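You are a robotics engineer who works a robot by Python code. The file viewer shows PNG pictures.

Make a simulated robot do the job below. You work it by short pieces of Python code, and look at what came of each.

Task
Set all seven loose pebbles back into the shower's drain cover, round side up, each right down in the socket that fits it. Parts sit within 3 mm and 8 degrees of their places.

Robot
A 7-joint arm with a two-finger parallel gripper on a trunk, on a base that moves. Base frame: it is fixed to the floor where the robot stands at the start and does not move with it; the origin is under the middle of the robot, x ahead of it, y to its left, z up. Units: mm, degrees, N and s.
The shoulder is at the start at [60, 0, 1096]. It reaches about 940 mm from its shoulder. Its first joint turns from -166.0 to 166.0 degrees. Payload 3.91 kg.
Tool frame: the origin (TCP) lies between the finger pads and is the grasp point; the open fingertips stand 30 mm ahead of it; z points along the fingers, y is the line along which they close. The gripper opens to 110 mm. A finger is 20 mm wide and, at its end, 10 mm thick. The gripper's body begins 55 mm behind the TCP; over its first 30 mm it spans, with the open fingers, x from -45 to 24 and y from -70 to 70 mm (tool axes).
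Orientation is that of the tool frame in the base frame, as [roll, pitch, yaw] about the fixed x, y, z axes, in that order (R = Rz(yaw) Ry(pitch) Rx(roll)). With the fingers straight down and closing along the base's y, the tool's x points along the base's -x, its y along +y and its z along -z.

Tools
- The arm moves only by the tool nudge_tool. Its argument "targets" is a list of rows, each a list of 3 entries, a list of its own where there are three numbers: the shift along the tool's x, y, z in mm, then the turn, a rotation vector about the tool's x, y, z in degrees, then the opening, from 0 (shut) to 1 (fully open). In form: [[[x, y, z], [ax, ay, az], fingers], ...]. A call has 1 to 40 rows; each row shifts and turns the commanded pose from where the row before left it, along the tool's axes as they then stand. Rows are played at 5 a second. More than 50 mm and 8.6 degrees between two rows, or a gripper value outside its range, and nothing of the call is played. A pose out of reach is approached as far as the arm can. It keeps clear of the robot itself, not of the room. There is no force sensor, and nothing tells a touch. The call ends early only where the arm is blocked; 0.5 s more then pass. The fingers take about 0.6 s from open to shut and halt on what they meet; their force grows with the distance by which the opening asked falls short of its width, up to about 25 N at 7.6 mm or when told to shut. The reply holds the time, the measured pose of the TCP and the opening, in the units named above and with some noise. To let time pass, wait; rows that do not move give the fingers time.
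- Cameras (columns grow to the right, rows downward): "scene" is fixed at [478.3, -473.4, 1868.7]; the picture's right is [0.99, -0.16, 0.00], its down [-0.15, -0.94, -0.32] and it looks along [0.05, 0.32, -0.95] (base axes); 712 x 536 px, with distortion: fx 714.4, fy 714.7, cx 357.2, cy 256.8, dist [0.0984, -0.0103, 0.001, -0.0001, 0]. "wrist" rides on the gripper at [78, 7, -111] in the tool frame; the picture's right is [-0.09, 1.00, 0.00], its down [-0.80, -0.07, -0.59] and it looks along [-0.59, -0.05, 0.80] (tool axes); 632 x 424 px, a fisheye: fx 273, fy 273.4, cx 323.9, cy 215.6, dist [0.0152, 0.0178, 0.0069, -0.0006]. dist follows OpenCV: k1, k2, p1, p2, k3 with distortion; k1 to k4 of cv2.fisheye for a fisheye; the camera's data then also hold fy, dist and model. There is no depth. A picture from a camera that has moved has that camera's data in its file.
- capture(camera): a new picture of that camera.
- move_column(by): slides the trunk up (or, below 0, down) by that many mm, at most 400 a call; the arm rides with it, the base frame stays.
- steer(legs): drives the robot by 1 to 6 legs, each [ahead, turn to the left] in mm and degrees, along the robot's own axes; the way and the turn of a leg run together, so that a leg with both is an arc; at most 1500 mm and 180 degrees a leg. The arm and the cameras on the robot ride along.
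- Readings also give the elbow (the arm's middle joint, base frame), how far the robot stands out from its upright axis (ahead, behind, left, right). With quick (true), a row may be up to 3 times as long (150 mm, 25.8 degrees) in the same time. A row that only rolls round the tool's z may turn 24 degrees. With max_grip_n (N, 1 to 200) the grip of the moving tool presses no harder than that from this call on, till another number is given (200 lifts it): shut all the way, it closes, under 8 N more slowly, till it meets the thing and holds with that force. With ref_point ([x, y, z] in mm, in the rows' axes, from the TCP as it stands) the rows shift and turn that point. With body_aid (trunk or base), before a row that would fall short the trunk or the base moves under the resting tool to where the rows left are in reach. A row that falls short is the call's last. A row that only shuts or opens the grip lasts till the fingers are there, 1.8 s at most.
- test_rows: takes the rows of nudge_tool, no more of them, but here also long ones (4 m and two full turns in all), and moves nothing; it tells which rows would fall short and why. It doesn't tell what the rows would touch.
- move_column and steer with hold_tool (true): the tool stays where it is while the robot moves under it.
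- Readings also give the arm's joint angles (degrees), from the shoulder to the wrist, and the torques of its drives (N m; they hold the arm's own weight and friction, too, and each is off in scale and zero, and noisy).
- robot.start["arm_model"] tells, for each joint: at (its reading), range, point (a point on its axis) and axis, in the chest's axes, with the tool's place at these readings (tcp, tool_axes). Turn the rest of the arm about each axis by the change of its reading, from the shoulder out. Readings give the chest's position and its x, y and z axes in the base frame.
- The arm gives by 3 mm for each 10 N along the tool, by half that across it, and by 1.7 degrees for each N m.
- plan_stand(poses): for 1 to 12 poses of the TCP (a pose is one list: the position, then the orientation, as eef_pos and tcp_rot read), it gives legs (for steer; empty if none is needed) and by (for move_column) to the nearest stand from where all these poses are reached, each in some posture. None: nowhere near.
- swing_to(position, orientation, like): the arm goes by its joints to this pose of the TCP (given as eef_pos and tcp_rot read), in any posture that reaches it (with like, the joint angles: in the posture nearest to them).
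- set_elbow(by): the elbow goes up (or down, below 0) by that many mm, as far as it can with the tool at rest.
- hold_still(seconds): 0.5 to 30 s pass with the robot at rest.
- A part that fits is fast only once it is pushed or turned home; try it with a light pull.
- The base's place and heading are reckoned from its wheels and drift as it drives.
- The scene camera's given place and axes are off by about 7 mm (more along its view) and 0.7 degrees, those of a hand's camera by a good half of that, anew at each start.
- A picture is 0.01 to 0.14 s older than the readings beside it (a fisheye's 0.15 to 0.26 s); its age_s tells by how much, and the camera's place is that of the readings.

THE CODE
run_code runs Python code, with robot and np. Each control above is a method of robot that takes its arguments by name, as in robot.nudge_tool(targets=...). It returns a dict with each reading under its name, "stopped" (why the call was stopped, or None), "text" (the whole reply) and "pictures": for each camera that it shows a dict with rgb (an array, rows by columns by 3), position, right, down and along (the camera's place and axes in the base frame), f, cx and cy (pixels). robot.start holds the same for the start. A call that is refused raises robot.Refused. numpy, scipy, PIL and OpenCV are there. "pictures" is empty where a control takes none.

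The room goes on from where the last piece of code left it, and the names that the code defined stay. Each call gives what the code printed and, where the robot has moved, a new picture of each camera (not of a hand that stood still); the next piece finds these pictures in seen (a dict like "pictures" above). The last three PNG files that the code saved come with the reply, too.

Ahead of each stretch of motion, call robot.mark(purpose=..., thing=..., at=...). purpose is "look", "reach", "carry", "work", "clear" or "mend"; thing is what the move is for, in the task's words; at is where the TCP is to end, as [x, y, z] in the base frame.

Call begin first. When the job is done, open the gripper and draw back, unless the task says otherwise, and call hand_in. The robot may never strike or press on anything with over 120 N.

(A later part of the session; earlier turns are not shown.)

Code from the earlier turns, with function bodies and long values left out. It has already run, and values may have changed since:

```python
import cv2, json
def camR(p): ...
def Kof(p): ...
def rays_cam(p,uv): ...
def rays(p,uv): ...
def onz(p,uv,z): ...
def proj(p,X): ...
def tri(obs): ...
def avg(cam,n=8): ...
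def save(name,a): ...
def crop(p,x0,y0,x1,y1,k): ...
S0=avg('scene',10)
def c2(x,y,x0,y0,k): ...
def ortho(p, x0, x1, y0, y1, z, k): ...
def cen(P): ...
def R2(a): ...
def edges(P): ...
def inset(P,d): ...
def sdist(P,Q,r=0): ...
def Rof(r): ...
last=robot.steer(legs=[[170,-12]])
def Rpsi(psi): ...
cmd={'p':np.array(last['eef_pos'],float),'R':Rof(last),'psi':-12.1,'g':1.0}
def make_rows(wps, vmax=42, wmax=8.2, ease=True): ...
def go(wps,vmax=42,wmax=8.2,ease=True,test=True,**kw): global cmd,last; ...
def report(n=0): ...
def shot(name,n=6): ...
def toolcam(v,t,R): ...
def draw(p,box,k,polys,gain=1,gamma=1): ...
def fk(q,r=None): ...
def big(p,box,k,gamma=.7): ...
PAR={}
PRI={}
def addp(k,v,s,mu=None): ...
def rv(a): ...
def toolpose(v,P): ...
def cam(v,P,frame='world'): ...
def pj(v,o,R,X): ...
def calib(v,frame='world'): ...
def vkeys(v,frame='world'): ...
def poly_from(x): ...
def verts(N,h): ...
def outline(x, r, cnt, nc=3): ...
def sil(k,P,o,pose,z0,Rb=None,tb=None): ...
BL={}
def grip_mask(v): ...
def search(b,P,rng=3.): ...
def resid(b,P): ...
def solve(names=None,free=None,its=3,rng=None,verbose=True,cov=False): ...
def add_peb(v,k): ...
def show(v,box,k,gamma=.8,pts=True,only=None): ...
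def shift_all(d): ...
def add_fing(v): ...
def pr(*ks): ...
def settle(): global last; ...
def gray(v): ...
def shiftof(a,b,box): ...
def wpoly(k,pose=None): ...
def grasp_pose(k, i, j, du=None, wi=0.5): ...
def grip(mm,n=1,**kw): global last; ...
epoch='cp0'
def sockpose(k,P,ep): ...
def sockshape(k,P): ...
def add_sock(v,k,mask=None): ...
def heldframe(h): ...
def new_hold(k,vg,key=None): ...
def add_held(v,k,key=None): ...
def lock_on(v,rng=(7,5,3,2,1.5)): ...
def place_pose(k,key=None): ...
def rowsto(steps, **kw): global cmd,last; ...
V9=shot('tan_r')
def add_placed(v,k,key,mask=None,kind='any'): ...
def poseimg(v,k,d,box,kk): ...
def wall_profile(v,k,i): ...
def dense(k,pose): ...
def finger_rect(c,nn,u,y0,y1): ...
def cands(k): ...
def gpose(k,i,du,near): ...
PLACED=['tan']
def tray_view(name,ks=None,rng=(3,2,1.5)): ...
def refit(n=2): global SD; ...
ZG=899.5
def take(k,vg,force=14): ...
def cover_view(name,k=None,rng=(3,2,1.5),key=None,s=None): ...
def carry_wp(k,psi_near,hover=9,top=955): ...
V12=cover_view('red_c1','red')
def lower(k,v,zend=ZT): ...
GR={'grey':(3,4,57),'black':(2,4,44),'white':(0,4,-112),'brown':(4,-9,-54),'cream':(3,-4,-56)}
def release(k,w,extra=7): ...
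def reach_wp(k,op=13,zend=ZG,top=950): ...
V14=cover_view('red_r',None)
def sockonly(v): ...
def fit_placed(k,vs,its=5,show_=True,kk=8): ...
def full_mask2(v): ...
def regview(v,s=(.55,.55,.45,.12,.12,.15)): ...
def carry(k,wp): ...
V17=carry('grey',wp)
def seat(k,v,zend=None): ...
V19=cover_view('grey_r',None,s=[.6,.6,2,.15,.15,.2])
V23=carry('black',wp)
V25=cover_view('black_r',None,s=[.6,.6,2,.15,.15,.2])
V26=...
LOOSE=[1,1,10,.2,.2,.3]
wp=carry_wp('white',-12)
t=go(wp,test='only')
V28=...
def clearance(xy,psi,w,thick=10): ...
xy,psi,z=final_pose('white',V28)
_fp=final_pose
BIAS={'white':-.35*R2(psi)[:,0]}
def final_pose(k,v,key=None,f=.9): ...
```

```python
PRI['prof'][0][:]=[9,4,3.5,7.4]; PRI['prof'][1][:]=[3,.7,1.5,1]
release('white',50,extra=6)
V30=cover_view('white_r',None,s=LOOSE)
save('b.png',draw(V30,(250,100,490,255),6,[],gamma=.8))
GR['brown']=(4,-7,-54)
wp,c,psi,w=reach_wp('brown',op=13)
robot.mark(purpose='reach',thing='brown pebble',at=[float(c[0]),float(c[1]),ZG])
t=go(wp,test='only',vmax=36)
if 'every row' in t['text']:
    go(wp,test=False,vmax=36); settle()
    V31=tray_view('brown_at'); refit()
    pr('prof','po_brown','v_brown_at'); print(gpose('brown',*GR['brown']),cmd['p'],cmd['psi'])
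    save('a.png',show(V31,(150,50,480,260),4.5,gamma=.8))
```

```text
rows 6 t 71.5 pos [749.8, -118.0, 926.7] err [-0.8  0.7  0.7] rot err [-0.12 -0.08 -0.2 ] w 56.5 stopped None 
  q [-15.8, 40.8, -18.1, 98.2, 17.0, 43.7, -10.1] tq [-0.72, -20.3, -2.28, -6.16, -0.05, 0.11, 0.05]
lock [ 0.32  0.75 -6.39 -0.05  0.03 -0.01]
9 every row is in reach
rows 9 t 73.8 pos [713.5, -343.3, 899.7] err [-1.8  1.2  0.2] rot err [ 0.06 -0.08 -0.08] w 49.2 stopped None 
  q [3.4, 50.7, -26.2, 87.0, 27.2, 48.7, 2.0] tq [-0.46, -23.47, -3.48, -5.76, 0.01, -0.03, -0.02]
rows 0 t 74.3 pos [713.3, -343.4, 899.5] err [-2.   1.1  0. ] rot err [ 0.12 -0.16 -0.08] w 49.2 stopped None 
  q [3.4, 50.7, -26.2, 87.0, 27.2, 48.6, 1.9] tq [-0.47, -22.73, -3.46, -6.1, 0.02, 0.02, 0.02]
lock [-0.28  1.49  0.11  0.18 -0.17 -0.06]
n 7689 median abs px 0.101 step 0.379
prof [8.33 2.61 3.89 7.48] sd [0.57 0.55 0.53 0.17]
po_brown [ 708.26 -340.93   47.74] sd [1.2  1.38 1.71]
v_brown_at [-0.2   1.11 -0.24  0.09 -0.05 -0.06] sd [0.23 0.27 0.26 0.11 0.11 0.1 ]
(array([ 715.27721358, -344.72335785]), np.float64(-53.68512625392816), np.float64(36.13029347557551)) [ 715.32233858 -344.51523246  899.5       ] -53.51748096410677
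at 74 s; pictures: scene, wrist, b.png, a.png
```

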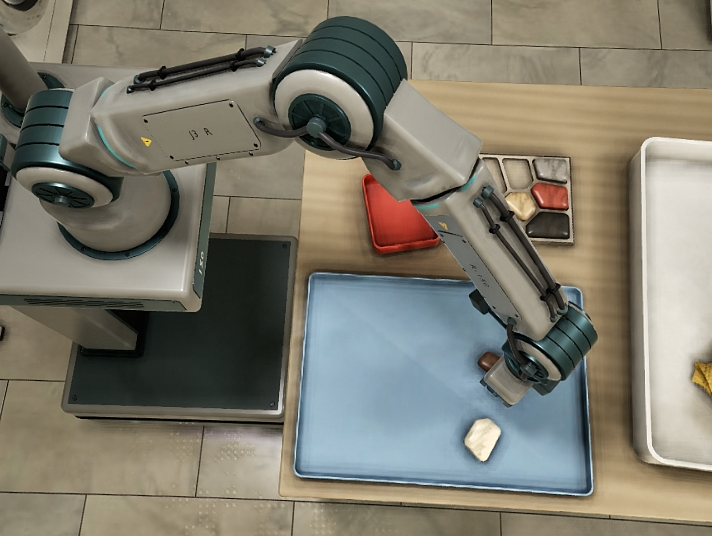

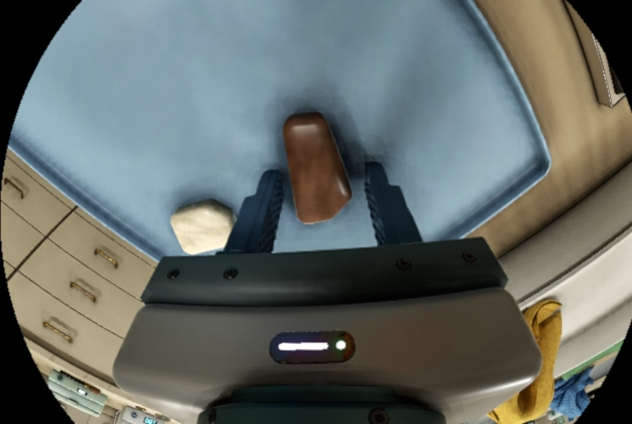

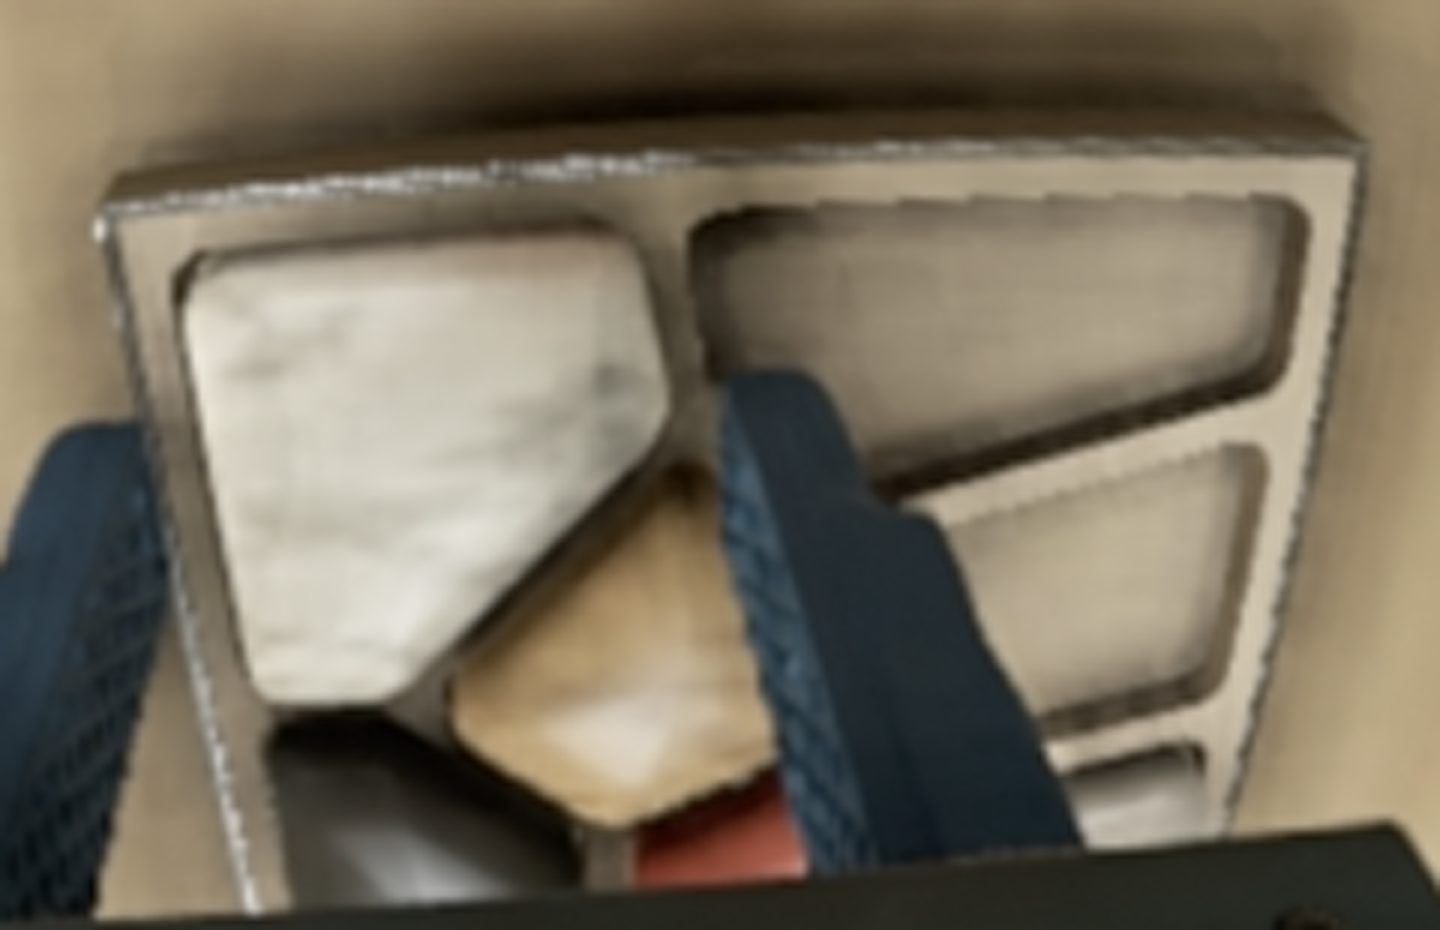

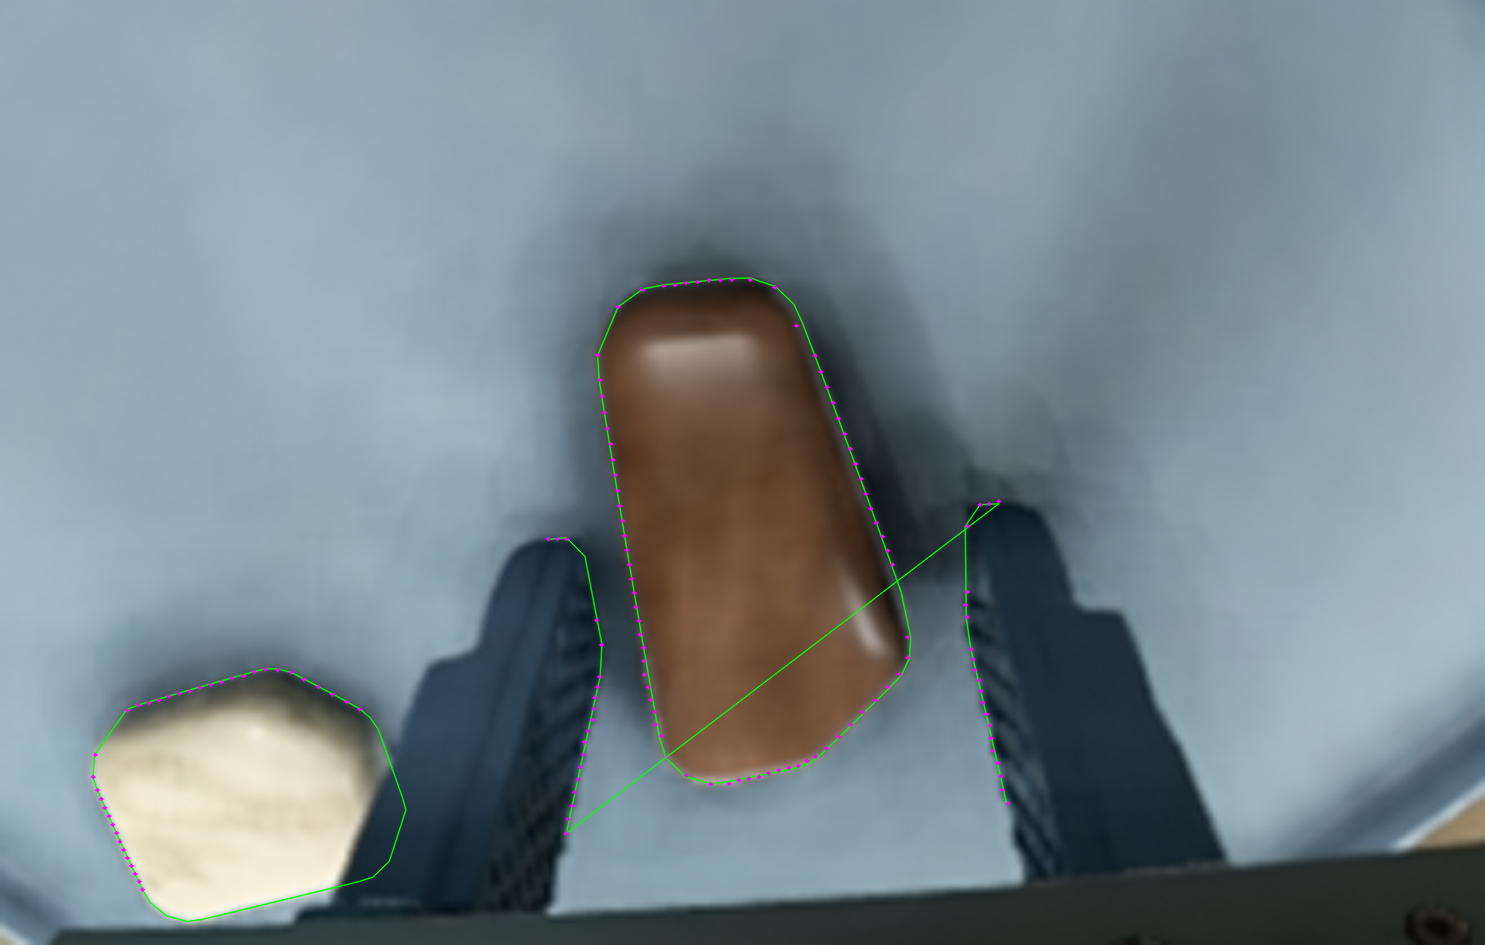

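```python
V32=take('brown',V31,force=18)
wp=carry_wp('brown',-102); print(wp[-1]); t=go(wp,test='only',vmax=36)
print(clearance(wp[-1][0][:2],wp[-1][1],36),clearance(wp[-1][0][:2],wp[-1][1],42))
if 'every row' in t['text'] and 33<last['width']<38:
    V33=carry('brown',wp)
    save('b.png',np.hstack([draw(V32,(260,95,390,240),5,[],gamma=.7),draw(V33,(260,95,390,240),5,[],gamma=.7)]))
```

```text
rows 1 t 75.2 pos [713.4, -343.5, 899.5] err [-1.9  1.   0. ] rot err [ 0.12 -0.16 -0.08] w 35.6 stopped None 
  q [3.5, 50.7, -26.2, 87.0, 27.2, 48.7, 1.9] tq [-0.42, -23.02, -3.46, -6.0, 0.03, 0.02, 0.04]
held [  6.36   3.47 -79.68 -34.69  -0.16  -0.82] from [  6.03   4.12 -78.69 -34.54   0.     0.  ]
([np.float64(761.4950124924196), np.float64(-61.70985067470606), np.float64(916.2669560350291)], np.float64(-101.30681327409809), 0)
11 every row is in reach
{'tan': 5.2, 'red': 26.5, 'grey': 34.9, 'black': 51.0, 'white': 25.4} {'tan': 5.1, 'red': 23.5, 'grey': 32.0, 'black': 49.0, 'white': 26.1}
rows 10 t 77.6 pos [762.1, -60.0, 917.3] err [0.6 1.7 1. ] rot err [-0.12 -0.08  0.11] w 35.8 stopped None 
  q [-35.3, 47.5, -37.9, 97.3, 37.2, 48.4, 69.8] tq [-0.33, -21.79, -4.69, -5.45, 0.04, -0.04, -0.01]
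rows 0 t 78.1 pos [761.7, -60.1, 917.7] err [0.2 1.6 1.4] rot err [-0.12 -0.08  0.11] w 35.6 stopped None 
  q [-35.3, 47.4, -37.9, 97.3, 37.2, 48.4, 69.8] tq [-0.52, -21.63, -5.04, -5.8, -0.01, 0.08, 0.02]
before [  6.36   3.47 -79.68 -34.69  -0.16  -0.82]
lock [0.34 0.74 0.06 0.   0.01 0.07]
after  [  6.42   3.2  -78.85 -34.75   0.34  -0.44]
n 7820 median abs px 0.101 step 0.112
he [ 2.2   0.64 -4.26 -0.11 -0.1  -0.08] sd [0.19 0.14 0.56 0.04 0.05 0.05]
prof [8.88 3.47 3.68 7.45] sd [0.42 0.66 0.48 0.17]
ztray [864.62] sd [0.61]
cov [8.7265e+02 8.7000e-01 5.2100e+00] sd [0.59 0.06 0.09]
h_brown [  6.36   3.3  -78.72 -34.85   0.22  -0.34] sd [1.19 1.18 1.68 0.66 0.64 0.54]
v_brown_c1 [ 0.31  0.61 -0.02  0.02 -0.01  0.03] sd [0.21 0.24 0.35 0.12 0.12 0.12]
(array([760.72991943, -62.33376651]), np.float64(-102.29314003804562), np.float64(907.5147750001614)) [761.49501249 -61.70985067 916.26695604] -101.30681327409809
at 78 s; pictures: scene, wrist, a.png, b.png
```

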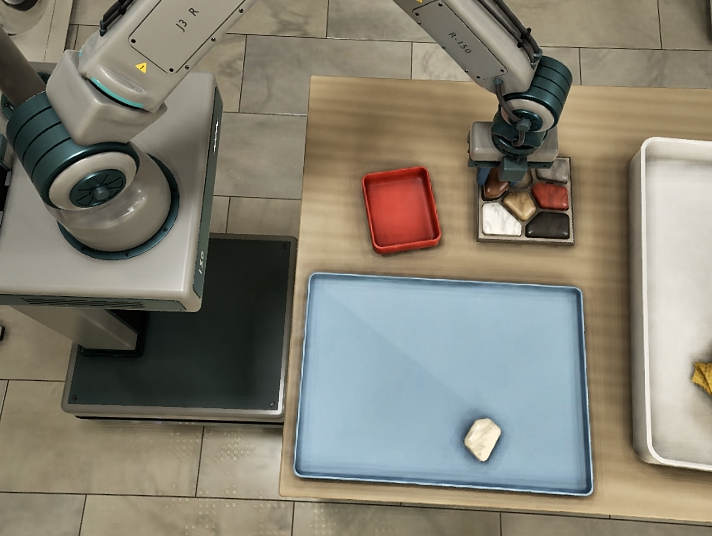

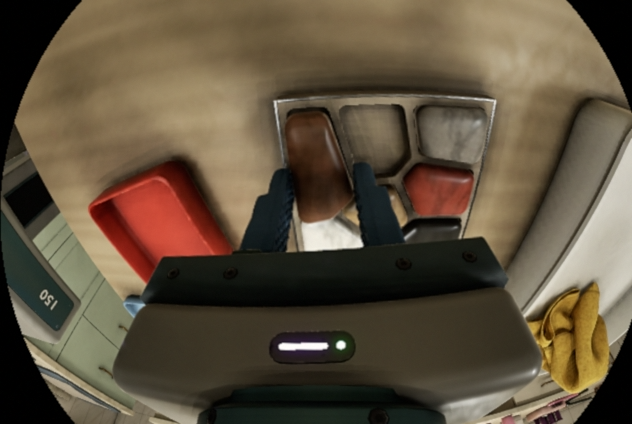

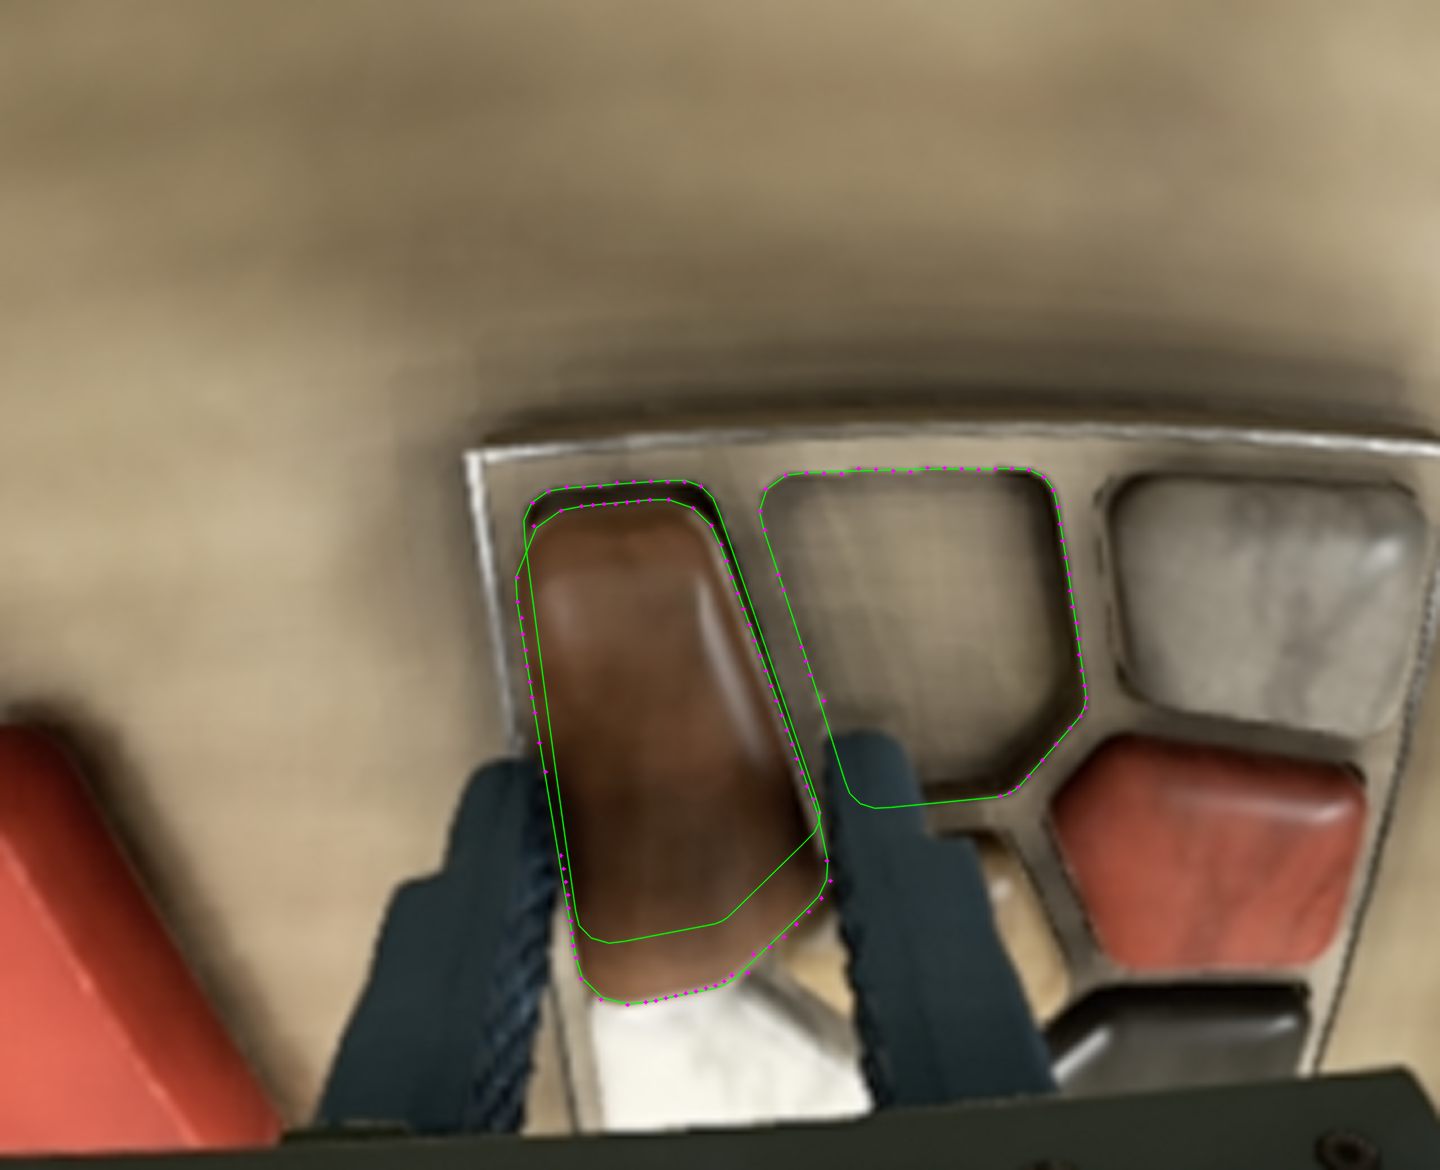

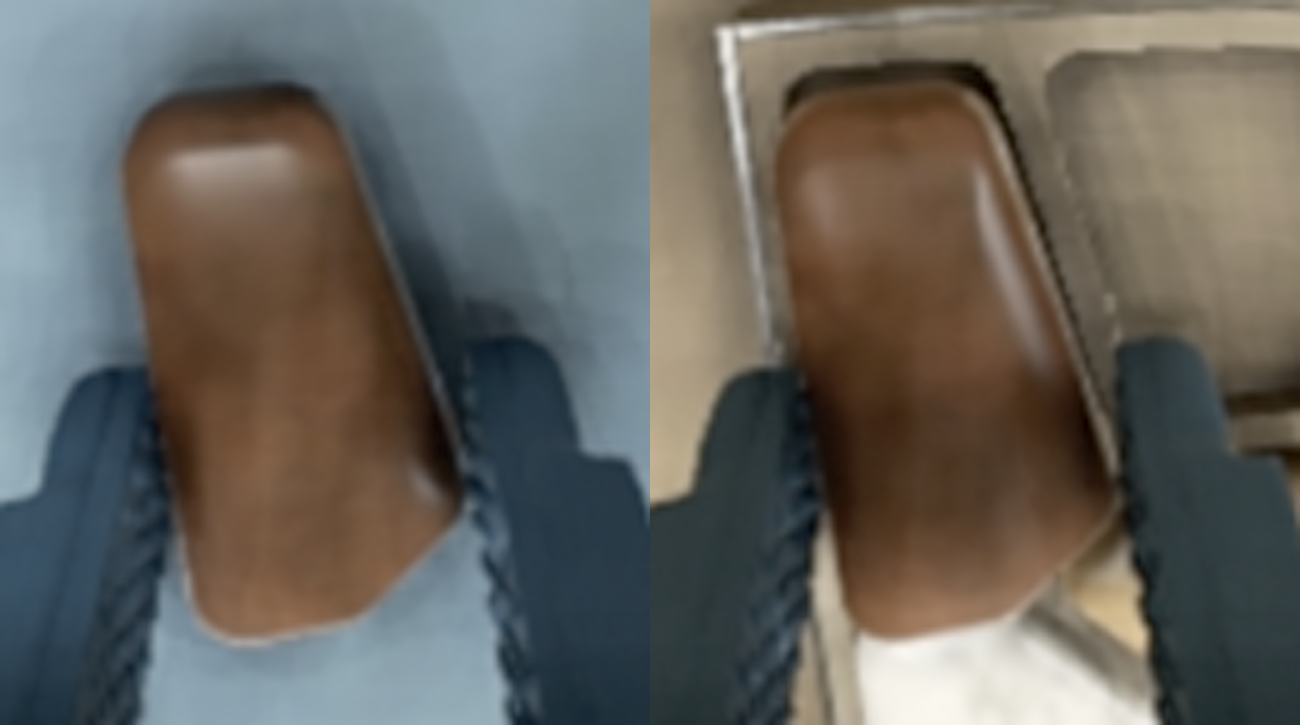

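```python
V34=seat('brown',V33)
```

```text
rows 5 t 79.3 pos [760.6, -61.4, 904.8] err [-0.1  0.9  1.3] rot err [-0.02 -0.1  -0.01] w 35.6 stopped None 
  q [-34.8, 48.6, -37.3, 97.5, 38.2, 47.3, 70.1] tq [-0.43, -20.91, -4.83, -5.67, -0.02, -0.02, 0.08]
rows 0 t 79.8 pos [760.6, -61.4, 904.9] err [-0.1  0.9  1.4] rot err [-0.02 -0.1  -0.01] w 35.6 stopped None 
  q [-34.8, 48.6, -37.3, 97.5, 38.1, 47.3, 70.2] tq [-0.72, -21.25, -4.78, -5.46, 0.08, -0.11, 0.03]
lock [0.1  0.49 0.7  0.01 0.   0.02]
at 80 s; pictures: scene, wrist, a.png
```

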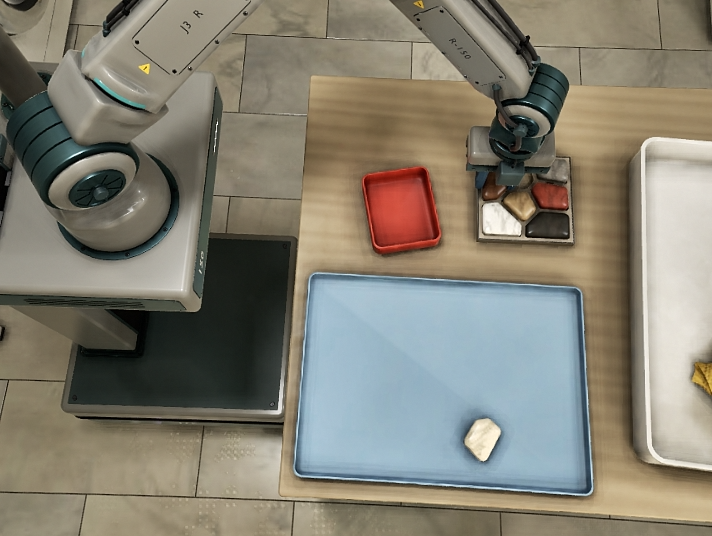

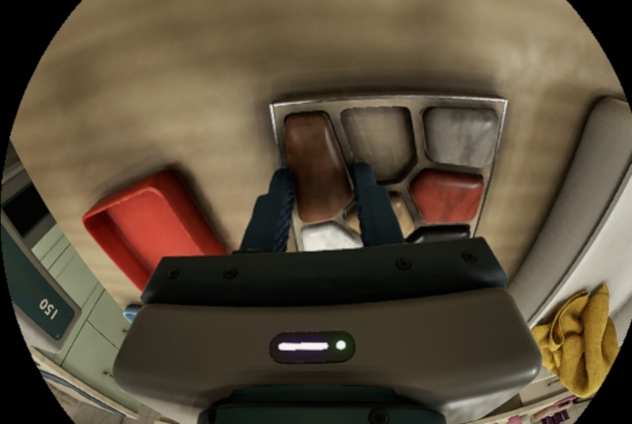

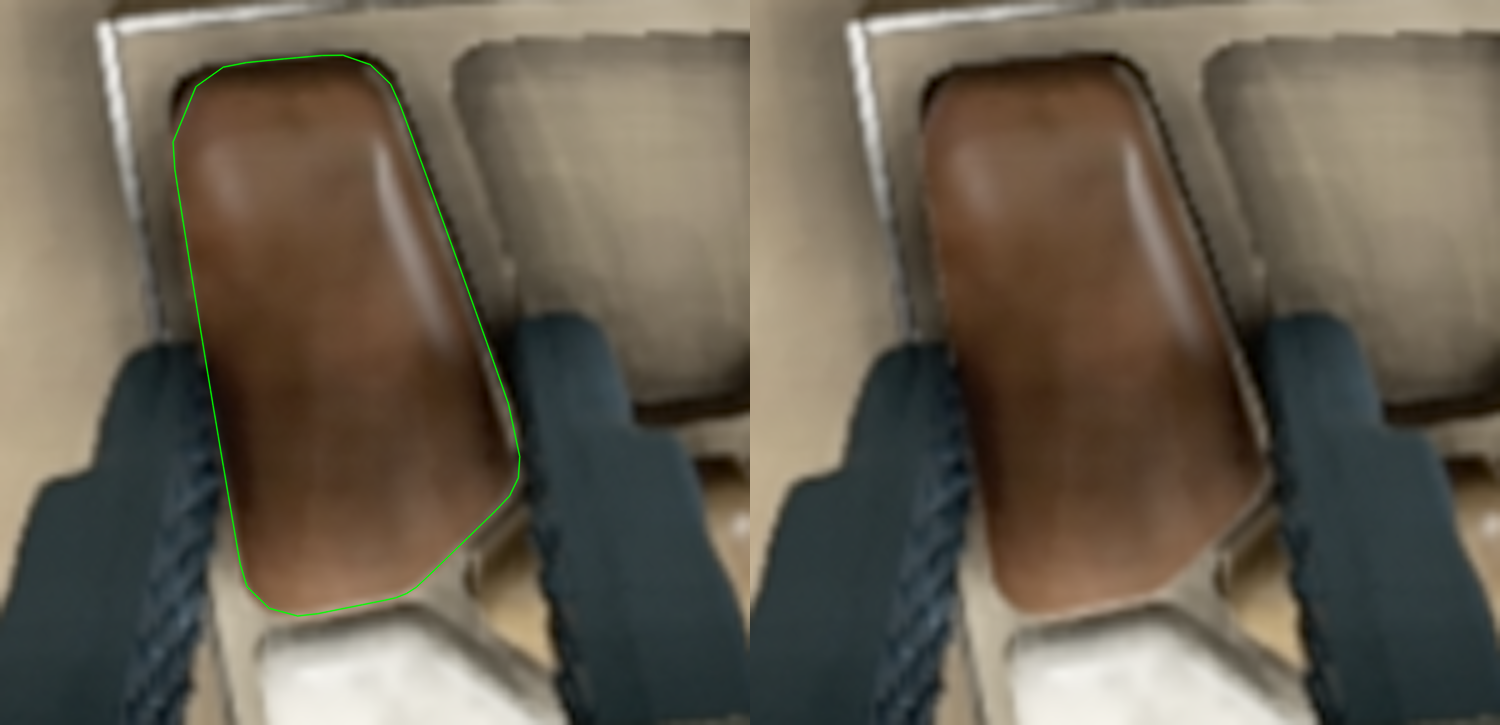

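```python
release('brown',35.7)
V35=cover_view('brown_r',None,s=LOOSE,rng=(5,4,3,2,1.5))
save('b.png',draw(V35,(260,80,510,255),6,[],gamma=.8))
ZC=901.3
wp,c,psi,w=reach_wp('cream',op=13,zend=ZC)
robot.mark(purpose='reach',thing='cream pebble',at=[float(c[0]),float(c[1]),ZC])
t=go(wp+[([*c,950],psi,w),([800,-50,950],-192.5,w),([800,-50,910],-192.5,w)],test='only')
if 'every row' in t['text']:
    go(wp,test=False); settle()
    V36=tray_view('cream_at'); refit()
    pr('prof','ztray','cov','po_cream','v_cream_at'); print(gpose('cream',*GR['cream']),cmd['p'],cmd['psi'])
    save('a.png',show(V36,(200,80,450,260),5.5,gamma=.8))
```

```text
rows 6 t 81.7 pos [760.4, -61.9, 926.6] err [-0.3  0.4  1.1] rot err [ 0.    0.   -0.01] w 43.0 stopped None 
  q [-35.6, 46.5, -38.6, 97.4, 36.5, 49.4, 71.2] tq [-0.97, -21.35, -5.1, -5.87, -0.04, 0.11, 0.07]
lock [-0.29  0.23 -0.68 -0.    0.01 -0.04]
30 every row is in reach
rows 12 t 84.7 pos [663.8, -421.7, 901.3] err [-0.   1.1  0. ] rot err [ 0.14 -0.03 -0.38] w 61.0 stopped None 
  q [12.8, 51.4, -26.3, 85.0, 27.0, 50.0, -3.5] tq [-0.92, -23.81, -3.71, -5.79, 0.05, -0.01, 0.08]
rows 0 t 85.2 pos [663.9, -421.6, 901.5] err [0.1 1.2 0.2] rot err [ 0.14 -0.03 -0.38] w 61.0 stopped None 
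  q [12.8, 51.4, -26.3, 85.0, 27.0, 50.0, -3.5] tq [-0.48, -23.51, -3.57, -6.06, 0.02, 0.06, 0.04]
lock [ 0.79  1.11 -0.49  0.02 -0.03 -0.15]
n 8036 median abs px 0.101 step 0.099
prof [9.09 3.65 3.48 7.48] sd [0.38 0.68 0.47 0.16]
ztray [864.69] sd [0.61]
cov [872.63   0.89   5.22] sd [0.59 0.06 0.09]
po_cream [ 660.26 -421.15  134.52] sd [1.3  1.25 1.71]
v_cream_at [ 0.65  0.91 -0.37  0.03 -0.03 -0.02] sd [0.23 0.27 0.3  0.12 0.12 0.14]
(array([ 663.6941469 , -422.90919307]), np.float64(-56.31838494142875), np.float64(48.76892547052954)) [ 663.8421044 -422.7687239  901.3      ] -56.32236705016277
at 85 s; pictures: scene, wrist, b.png, a.png
```

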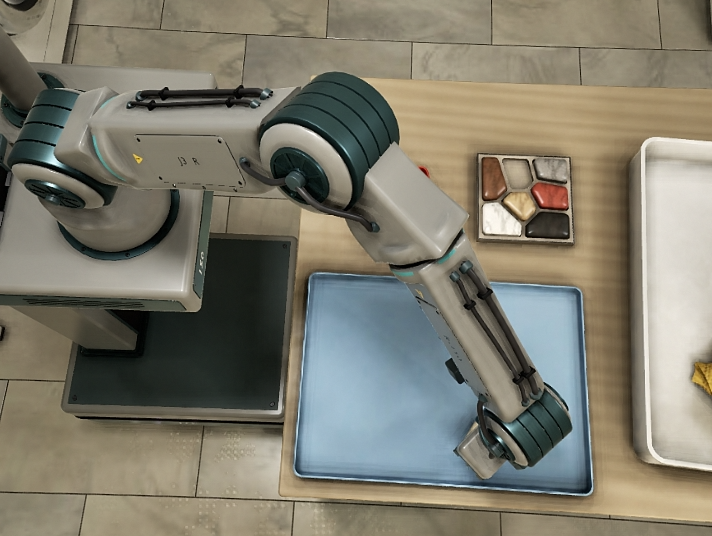

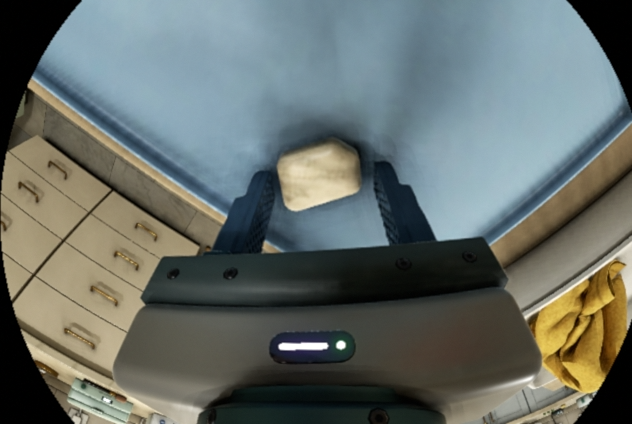

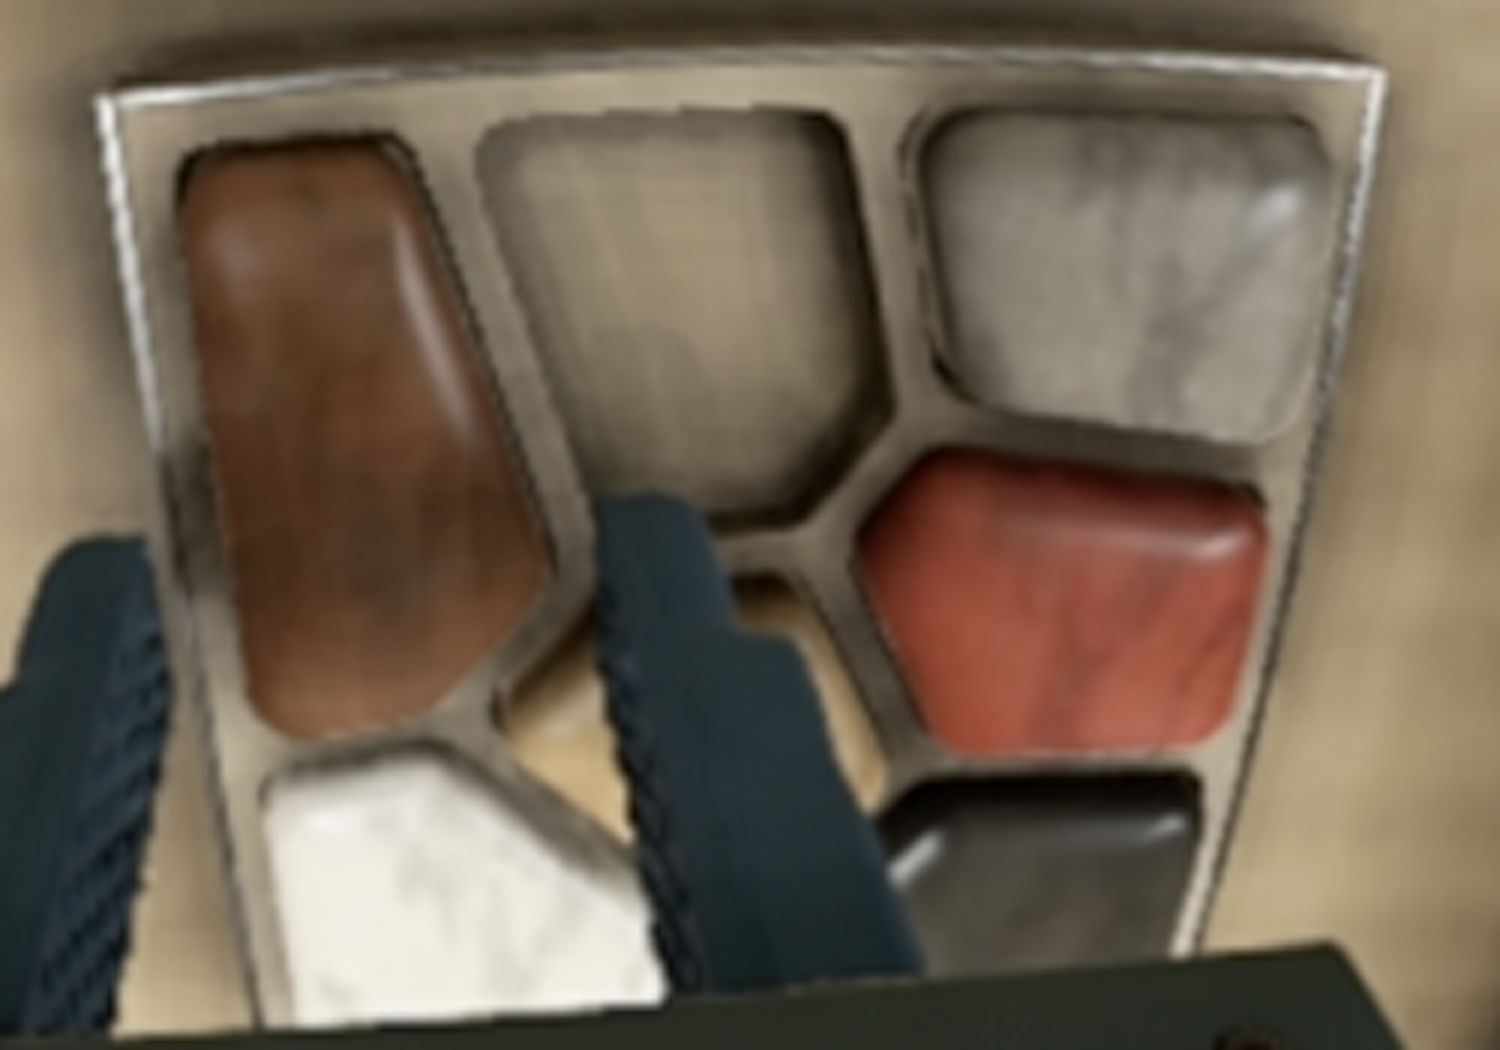

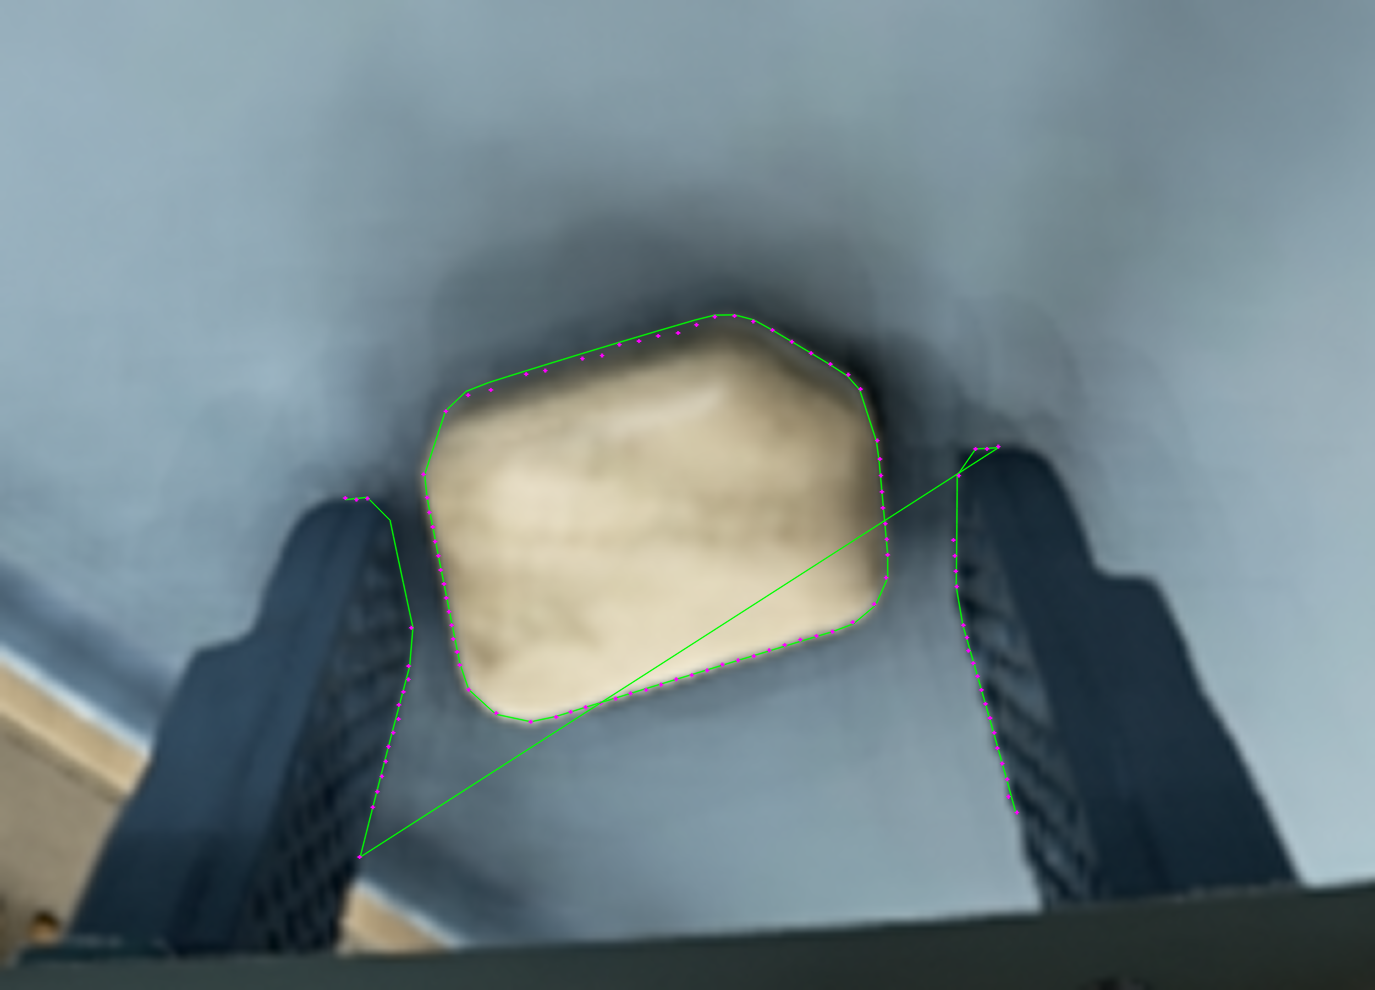

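```python
S36=avg('scene',8); S36['R0']=S0['R0']; S36['name']='S36'
V37=take('cream',V36,force=12)
T=[]
for k,vs in [('tan',[V9,V12,V14,V17,V19,V23,V25]),('red',[V14,V17,V19,V23,V25,V33,V35,S36]),('grey',[V19,V23,V25,V33,V35,S36]),('black',[V25,S36]),('white',[V30,S36]),('brown',[V35,S36])]:
    t=fit_placed(k,vs); T+=[t[-2]]
save('a.png',np.vstack([np.hstack(T[:3]),np.hstack(T[3:6])]))
save('b.png',crop(S36,470,145,585,250,9))
```

```text
rows 1 t 86.4 pos [663.9, -421.7, 901.5] err [0.1 1.1 0.2] rot err [ 0.14 -0.03 -0.38] w 48.4 stopped None 
  q [12.8, 51.4, -26.3, 85.0, 26.9, 50.0, -3.5] tq [-0.52, -23.2, -3.49, -6.18, 0.02, 0.02, 0.03]
held [  3.14   1.85  10.93 -36.14   0.16   0.05] from [  2.92   3.16  10.86 -36.24   0.     0.  ]
n 273 median abs px 0.1 step 0.017
tan [-0.6  -1.04  0.64 -5.57 -0.24  1.03] sd [0.08 0.07 0.22 0.09 0.63 0.71]
n 369 median abs px 0.103 step 0.017
red [-0.   -0.13 -0.2  -5.59 -1.77  0.39] sd [0.05 0.05 0.15 0.07 0.54 0.41]
n 208 median abs px 0.293 step 0.322
grey [ 0.52  1.41  0.17 -3.15  4.73 -4.07] sd [0.08 0.08 0.23 0.13 0.77 0.7 ]
n 88 median abs px 0.17 step 0.106
black [ 0.41 -0.67 -1.47 -4.21 -4.61 -3.62] sd [0.12 0.17 0.41 0.22 3.06 0.98]
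n 95 median abs px 0.099 step 0.119
white [ 0.19  0.66 -0.23 -5.68 -0.66  0.55] sd [0.22 0.21 0.32 0.32 1.53 1.91]
n 82 median abs px 0.244 step 0.022
brown [-0.46 -0.15 -0.45 -4.82  1.54  2.35] sd [0.24 0.28 0.41 0.34 2.01 1.76]
at 86 s; pictures: scene, wrist, a.png, b.png
```

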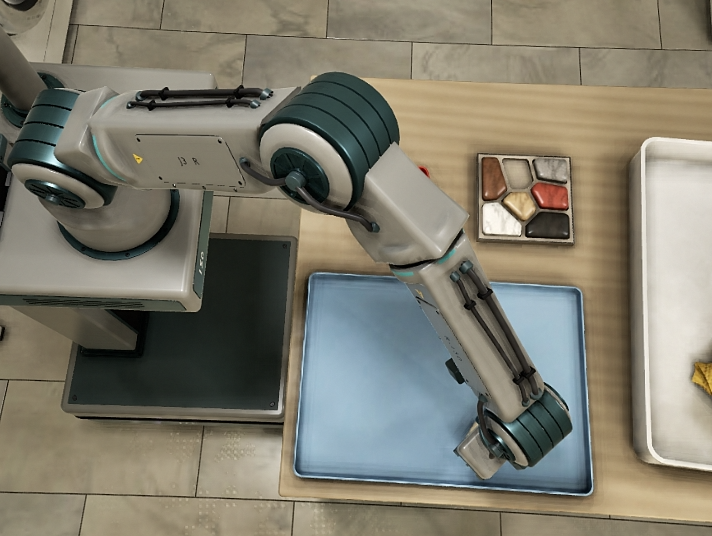

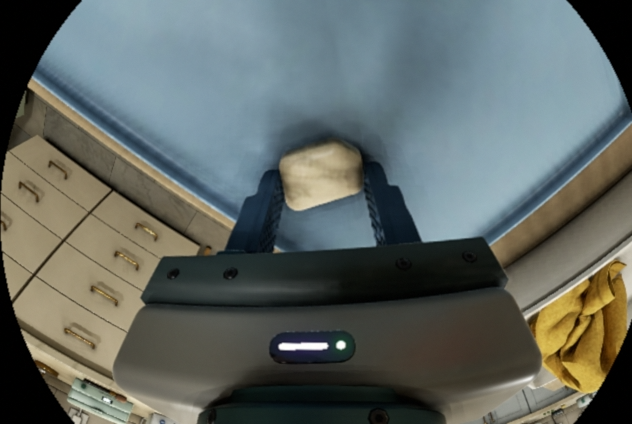

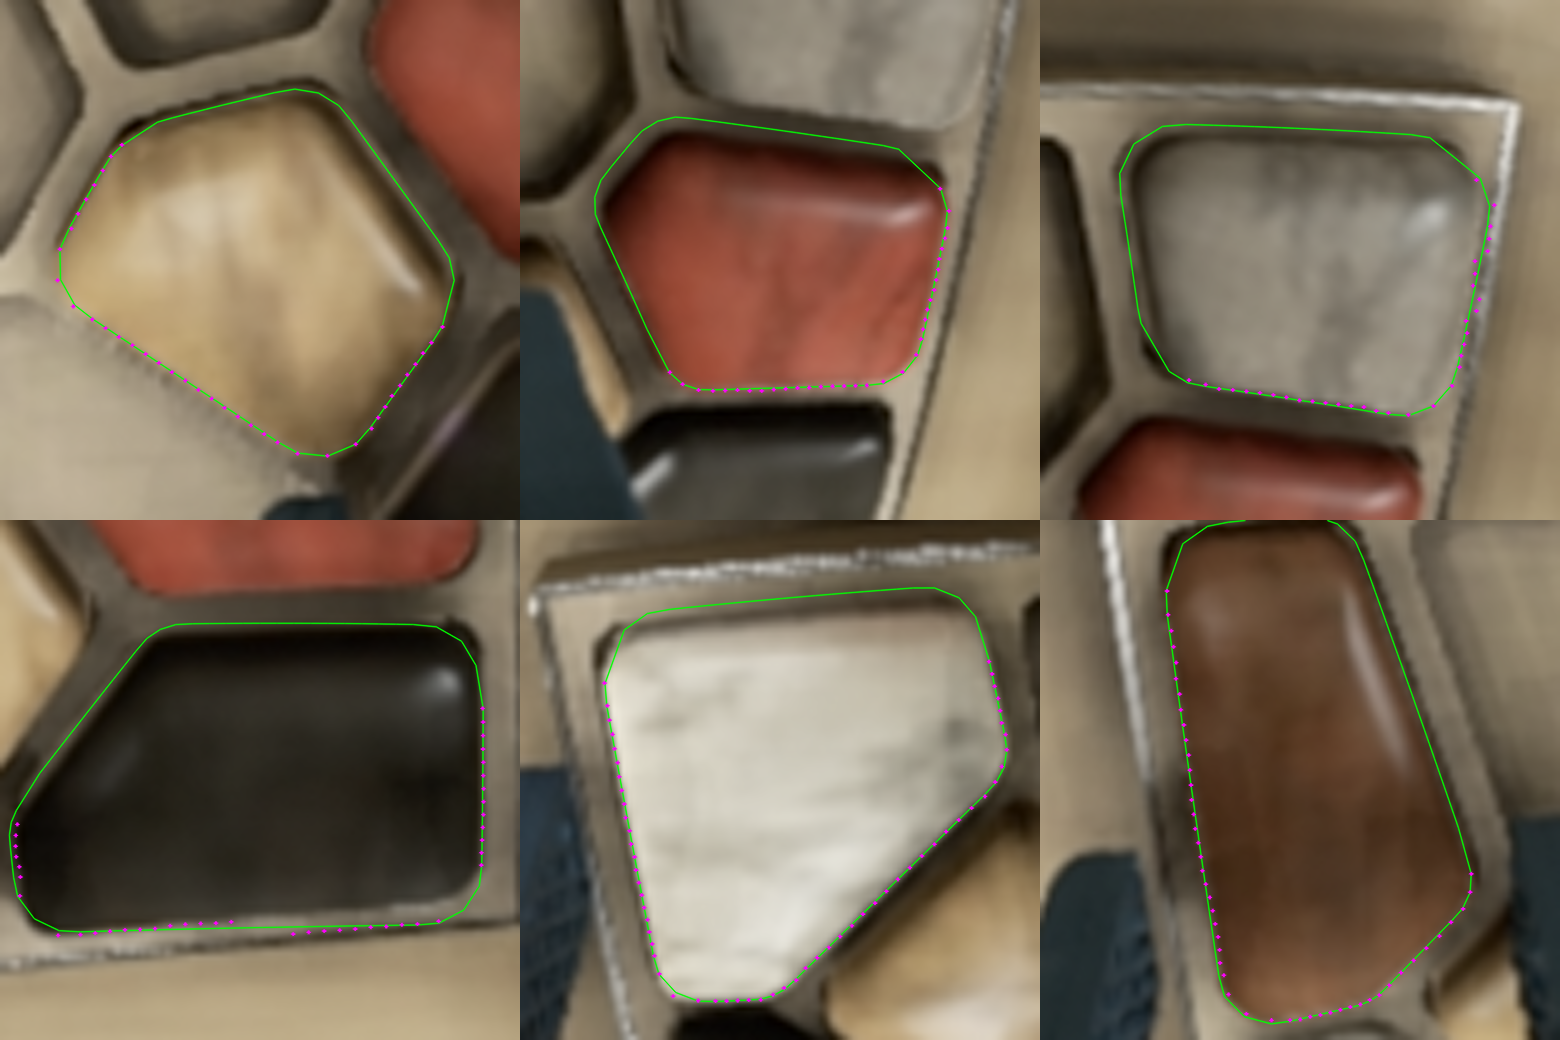

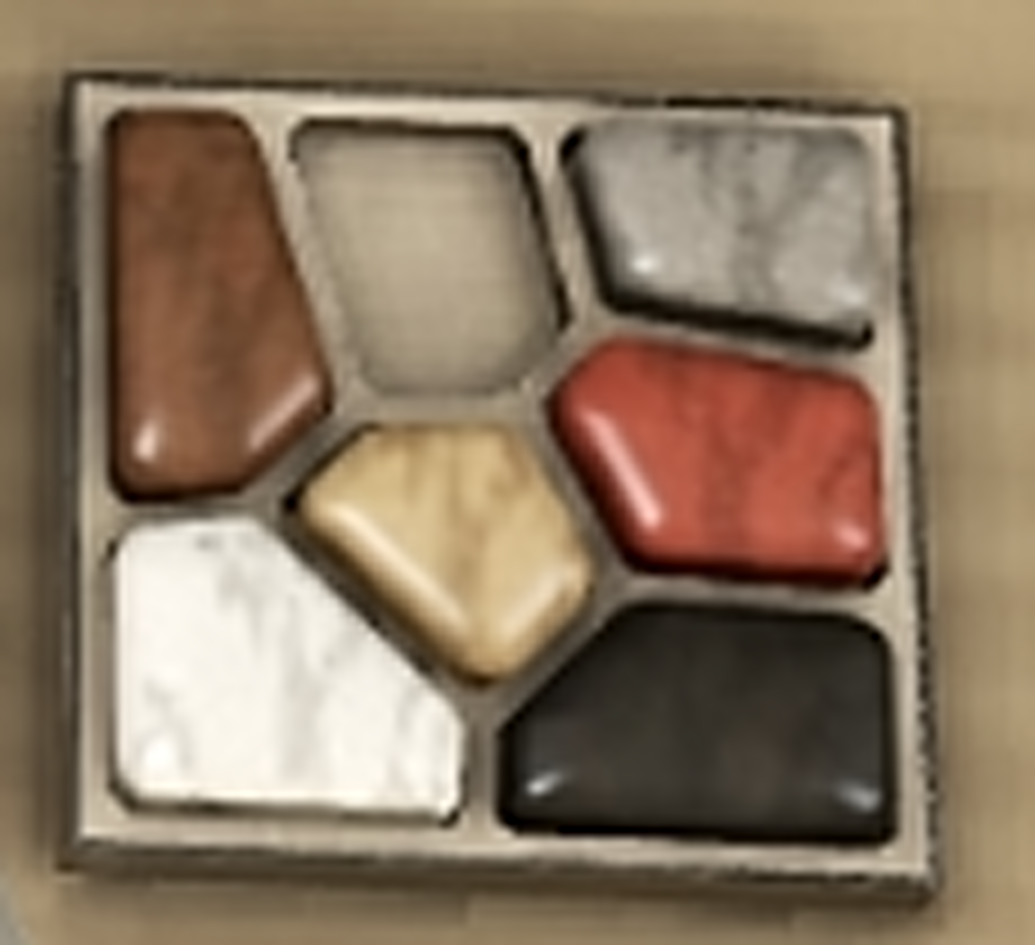

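```python
import inspect
_search=search
def search(b,P,rng=3.):
    if b['kind']=='anti':
        v=b['v']
        if 'alt' not in v:
            a=dict(v); a.pop('spl',None); im=v['rgb']; s=im.sum(2)/3+15; c=(im[...,0]-im[...,2])/s*400
            a['rgb']=np.stack([c,c,c],-1); v['alt']=a
        b2=dict(b); b2['v']=v['alt']; b2['kind']='up'; b2['mask']=lambda _:b['mask'](v); _search(b2,P,rng)
        for k in('ok','m','n','w'): b[k]=b2[k]
    else: _search(b,P,rng)
KIND={'tan':'chroma','red':'chroma','brown':'up','grey':'anti','black':'up','white':'down','cream':'down'}
def pmask(v):
    if v['model']!='fisheye': return np.zeros(v['rgb'].shape[:2],np.uint8)
    m=grip_mask(v).copy()
    if 'held' in v:
        o,R=cam(v,PAR,'tool'); Rb,tb=heldframe(PAR[v['held'][1]]); X=sil(v['held'][0],PAR,o,np.zeros(3),0.,Rb,tb)[0]; ex=np.zeros_like(m)
        cv2.fillConvexPoly(ex,cv2.convexHull(np.round(pj(v,o,R,X)).astype(np.int32)),1); m|=cv2.dilate(ex,np.ones((7,7),np.uint8))
    return m
def fit_placed(k,vs,z0=-5.5,keep=False):
    key='pl_'+k; addp(key,[0,0,0,z0,0,0],[1.2,1.2,3,8,6,6]); names=[]
    for v in vs:
        add_placed(v,k,key,pmask,kind=KIND[k]); names.append((v['name'],'p_'+k)); BL[names[-1]]['thr']=4
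    sd=solve(names=names,free=[key],its=6,rng=[2,2,1.5]); print(k,PAR[key].round(2),'sd',sd[key].round(2))
    tiles=[]
    for v in vs:
        o,R=cam(v,PAR); c=np.round(pj(v,o,R,np.array([[*sockpose(k,PAR,epoch)[:2],872]]))[0]).astype(int)
        h=60 if v['model']=='fisheye' else 30; c=np.clip(c,h,np.array(v['rgb'].shape[1::-1])-h)
        tiles.append(show(v,(c[0]-h,c[1]-h,c[0]+h,c[1]+h),4 if h==60 else 8,only=['p_'+k]))
    if not keep:
        for n in names: del BL[n]
    return tiles
def grid(T,n=3):
    T=list(T)
    while len(T)%n: T.append(T[0]*0)
    return np.vstack([np.hstack(T[i:i+n]) for i in range(0,len(T),n)])
fit_placed('grey',[V19,V23,V25,V33,V35,S36],z0=-3)
T=fit_placed('grey',[V19,V23,V25,V33,V35,S36])+fit_placed('black',[V25,S36])
fit_placed('brown',[V35,S36]); fit_placed('white',[V30,S36])
save('a.png',grid(T))
```

```text
n 190 median abs px 0.222 step 0.382
grey [ 1.11  1.34 -0.99 -2.4   8.74 -0.58] sd [0.1  0.08 0.24 0.16 0.94 0.74]
n 191 median abs px 0.28 step 0.164
grey [ 0.3  -1.05  0.22 -6.73 -6.8   1.77] sd [0.14 0.1  0.28 0.22 1.65 1.09]
n 93 median abs px 0.186 step 0.031
black [ 0.4   0.17 -0.04 -5.67 -2.18  1.34] sd [0.1  0.15 0.43 0.2  2.31 0.99]
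n 75 median abs px 0.2 step 0.017
brown [ 0.02  0.12  0.11 -5.7  -1.34 -2.02] sd [0.39 0.32 0.35 0.29 1.65 3.55]
n 95 median abs px 0.101 step 0.033
white [ 0.19  0.67 -0.21 -5.7  -0.58  0.4 ] sd [0.22 0.2  0.32 0.32 1.47 1.83]
at 86 s; pictures: a.png
```

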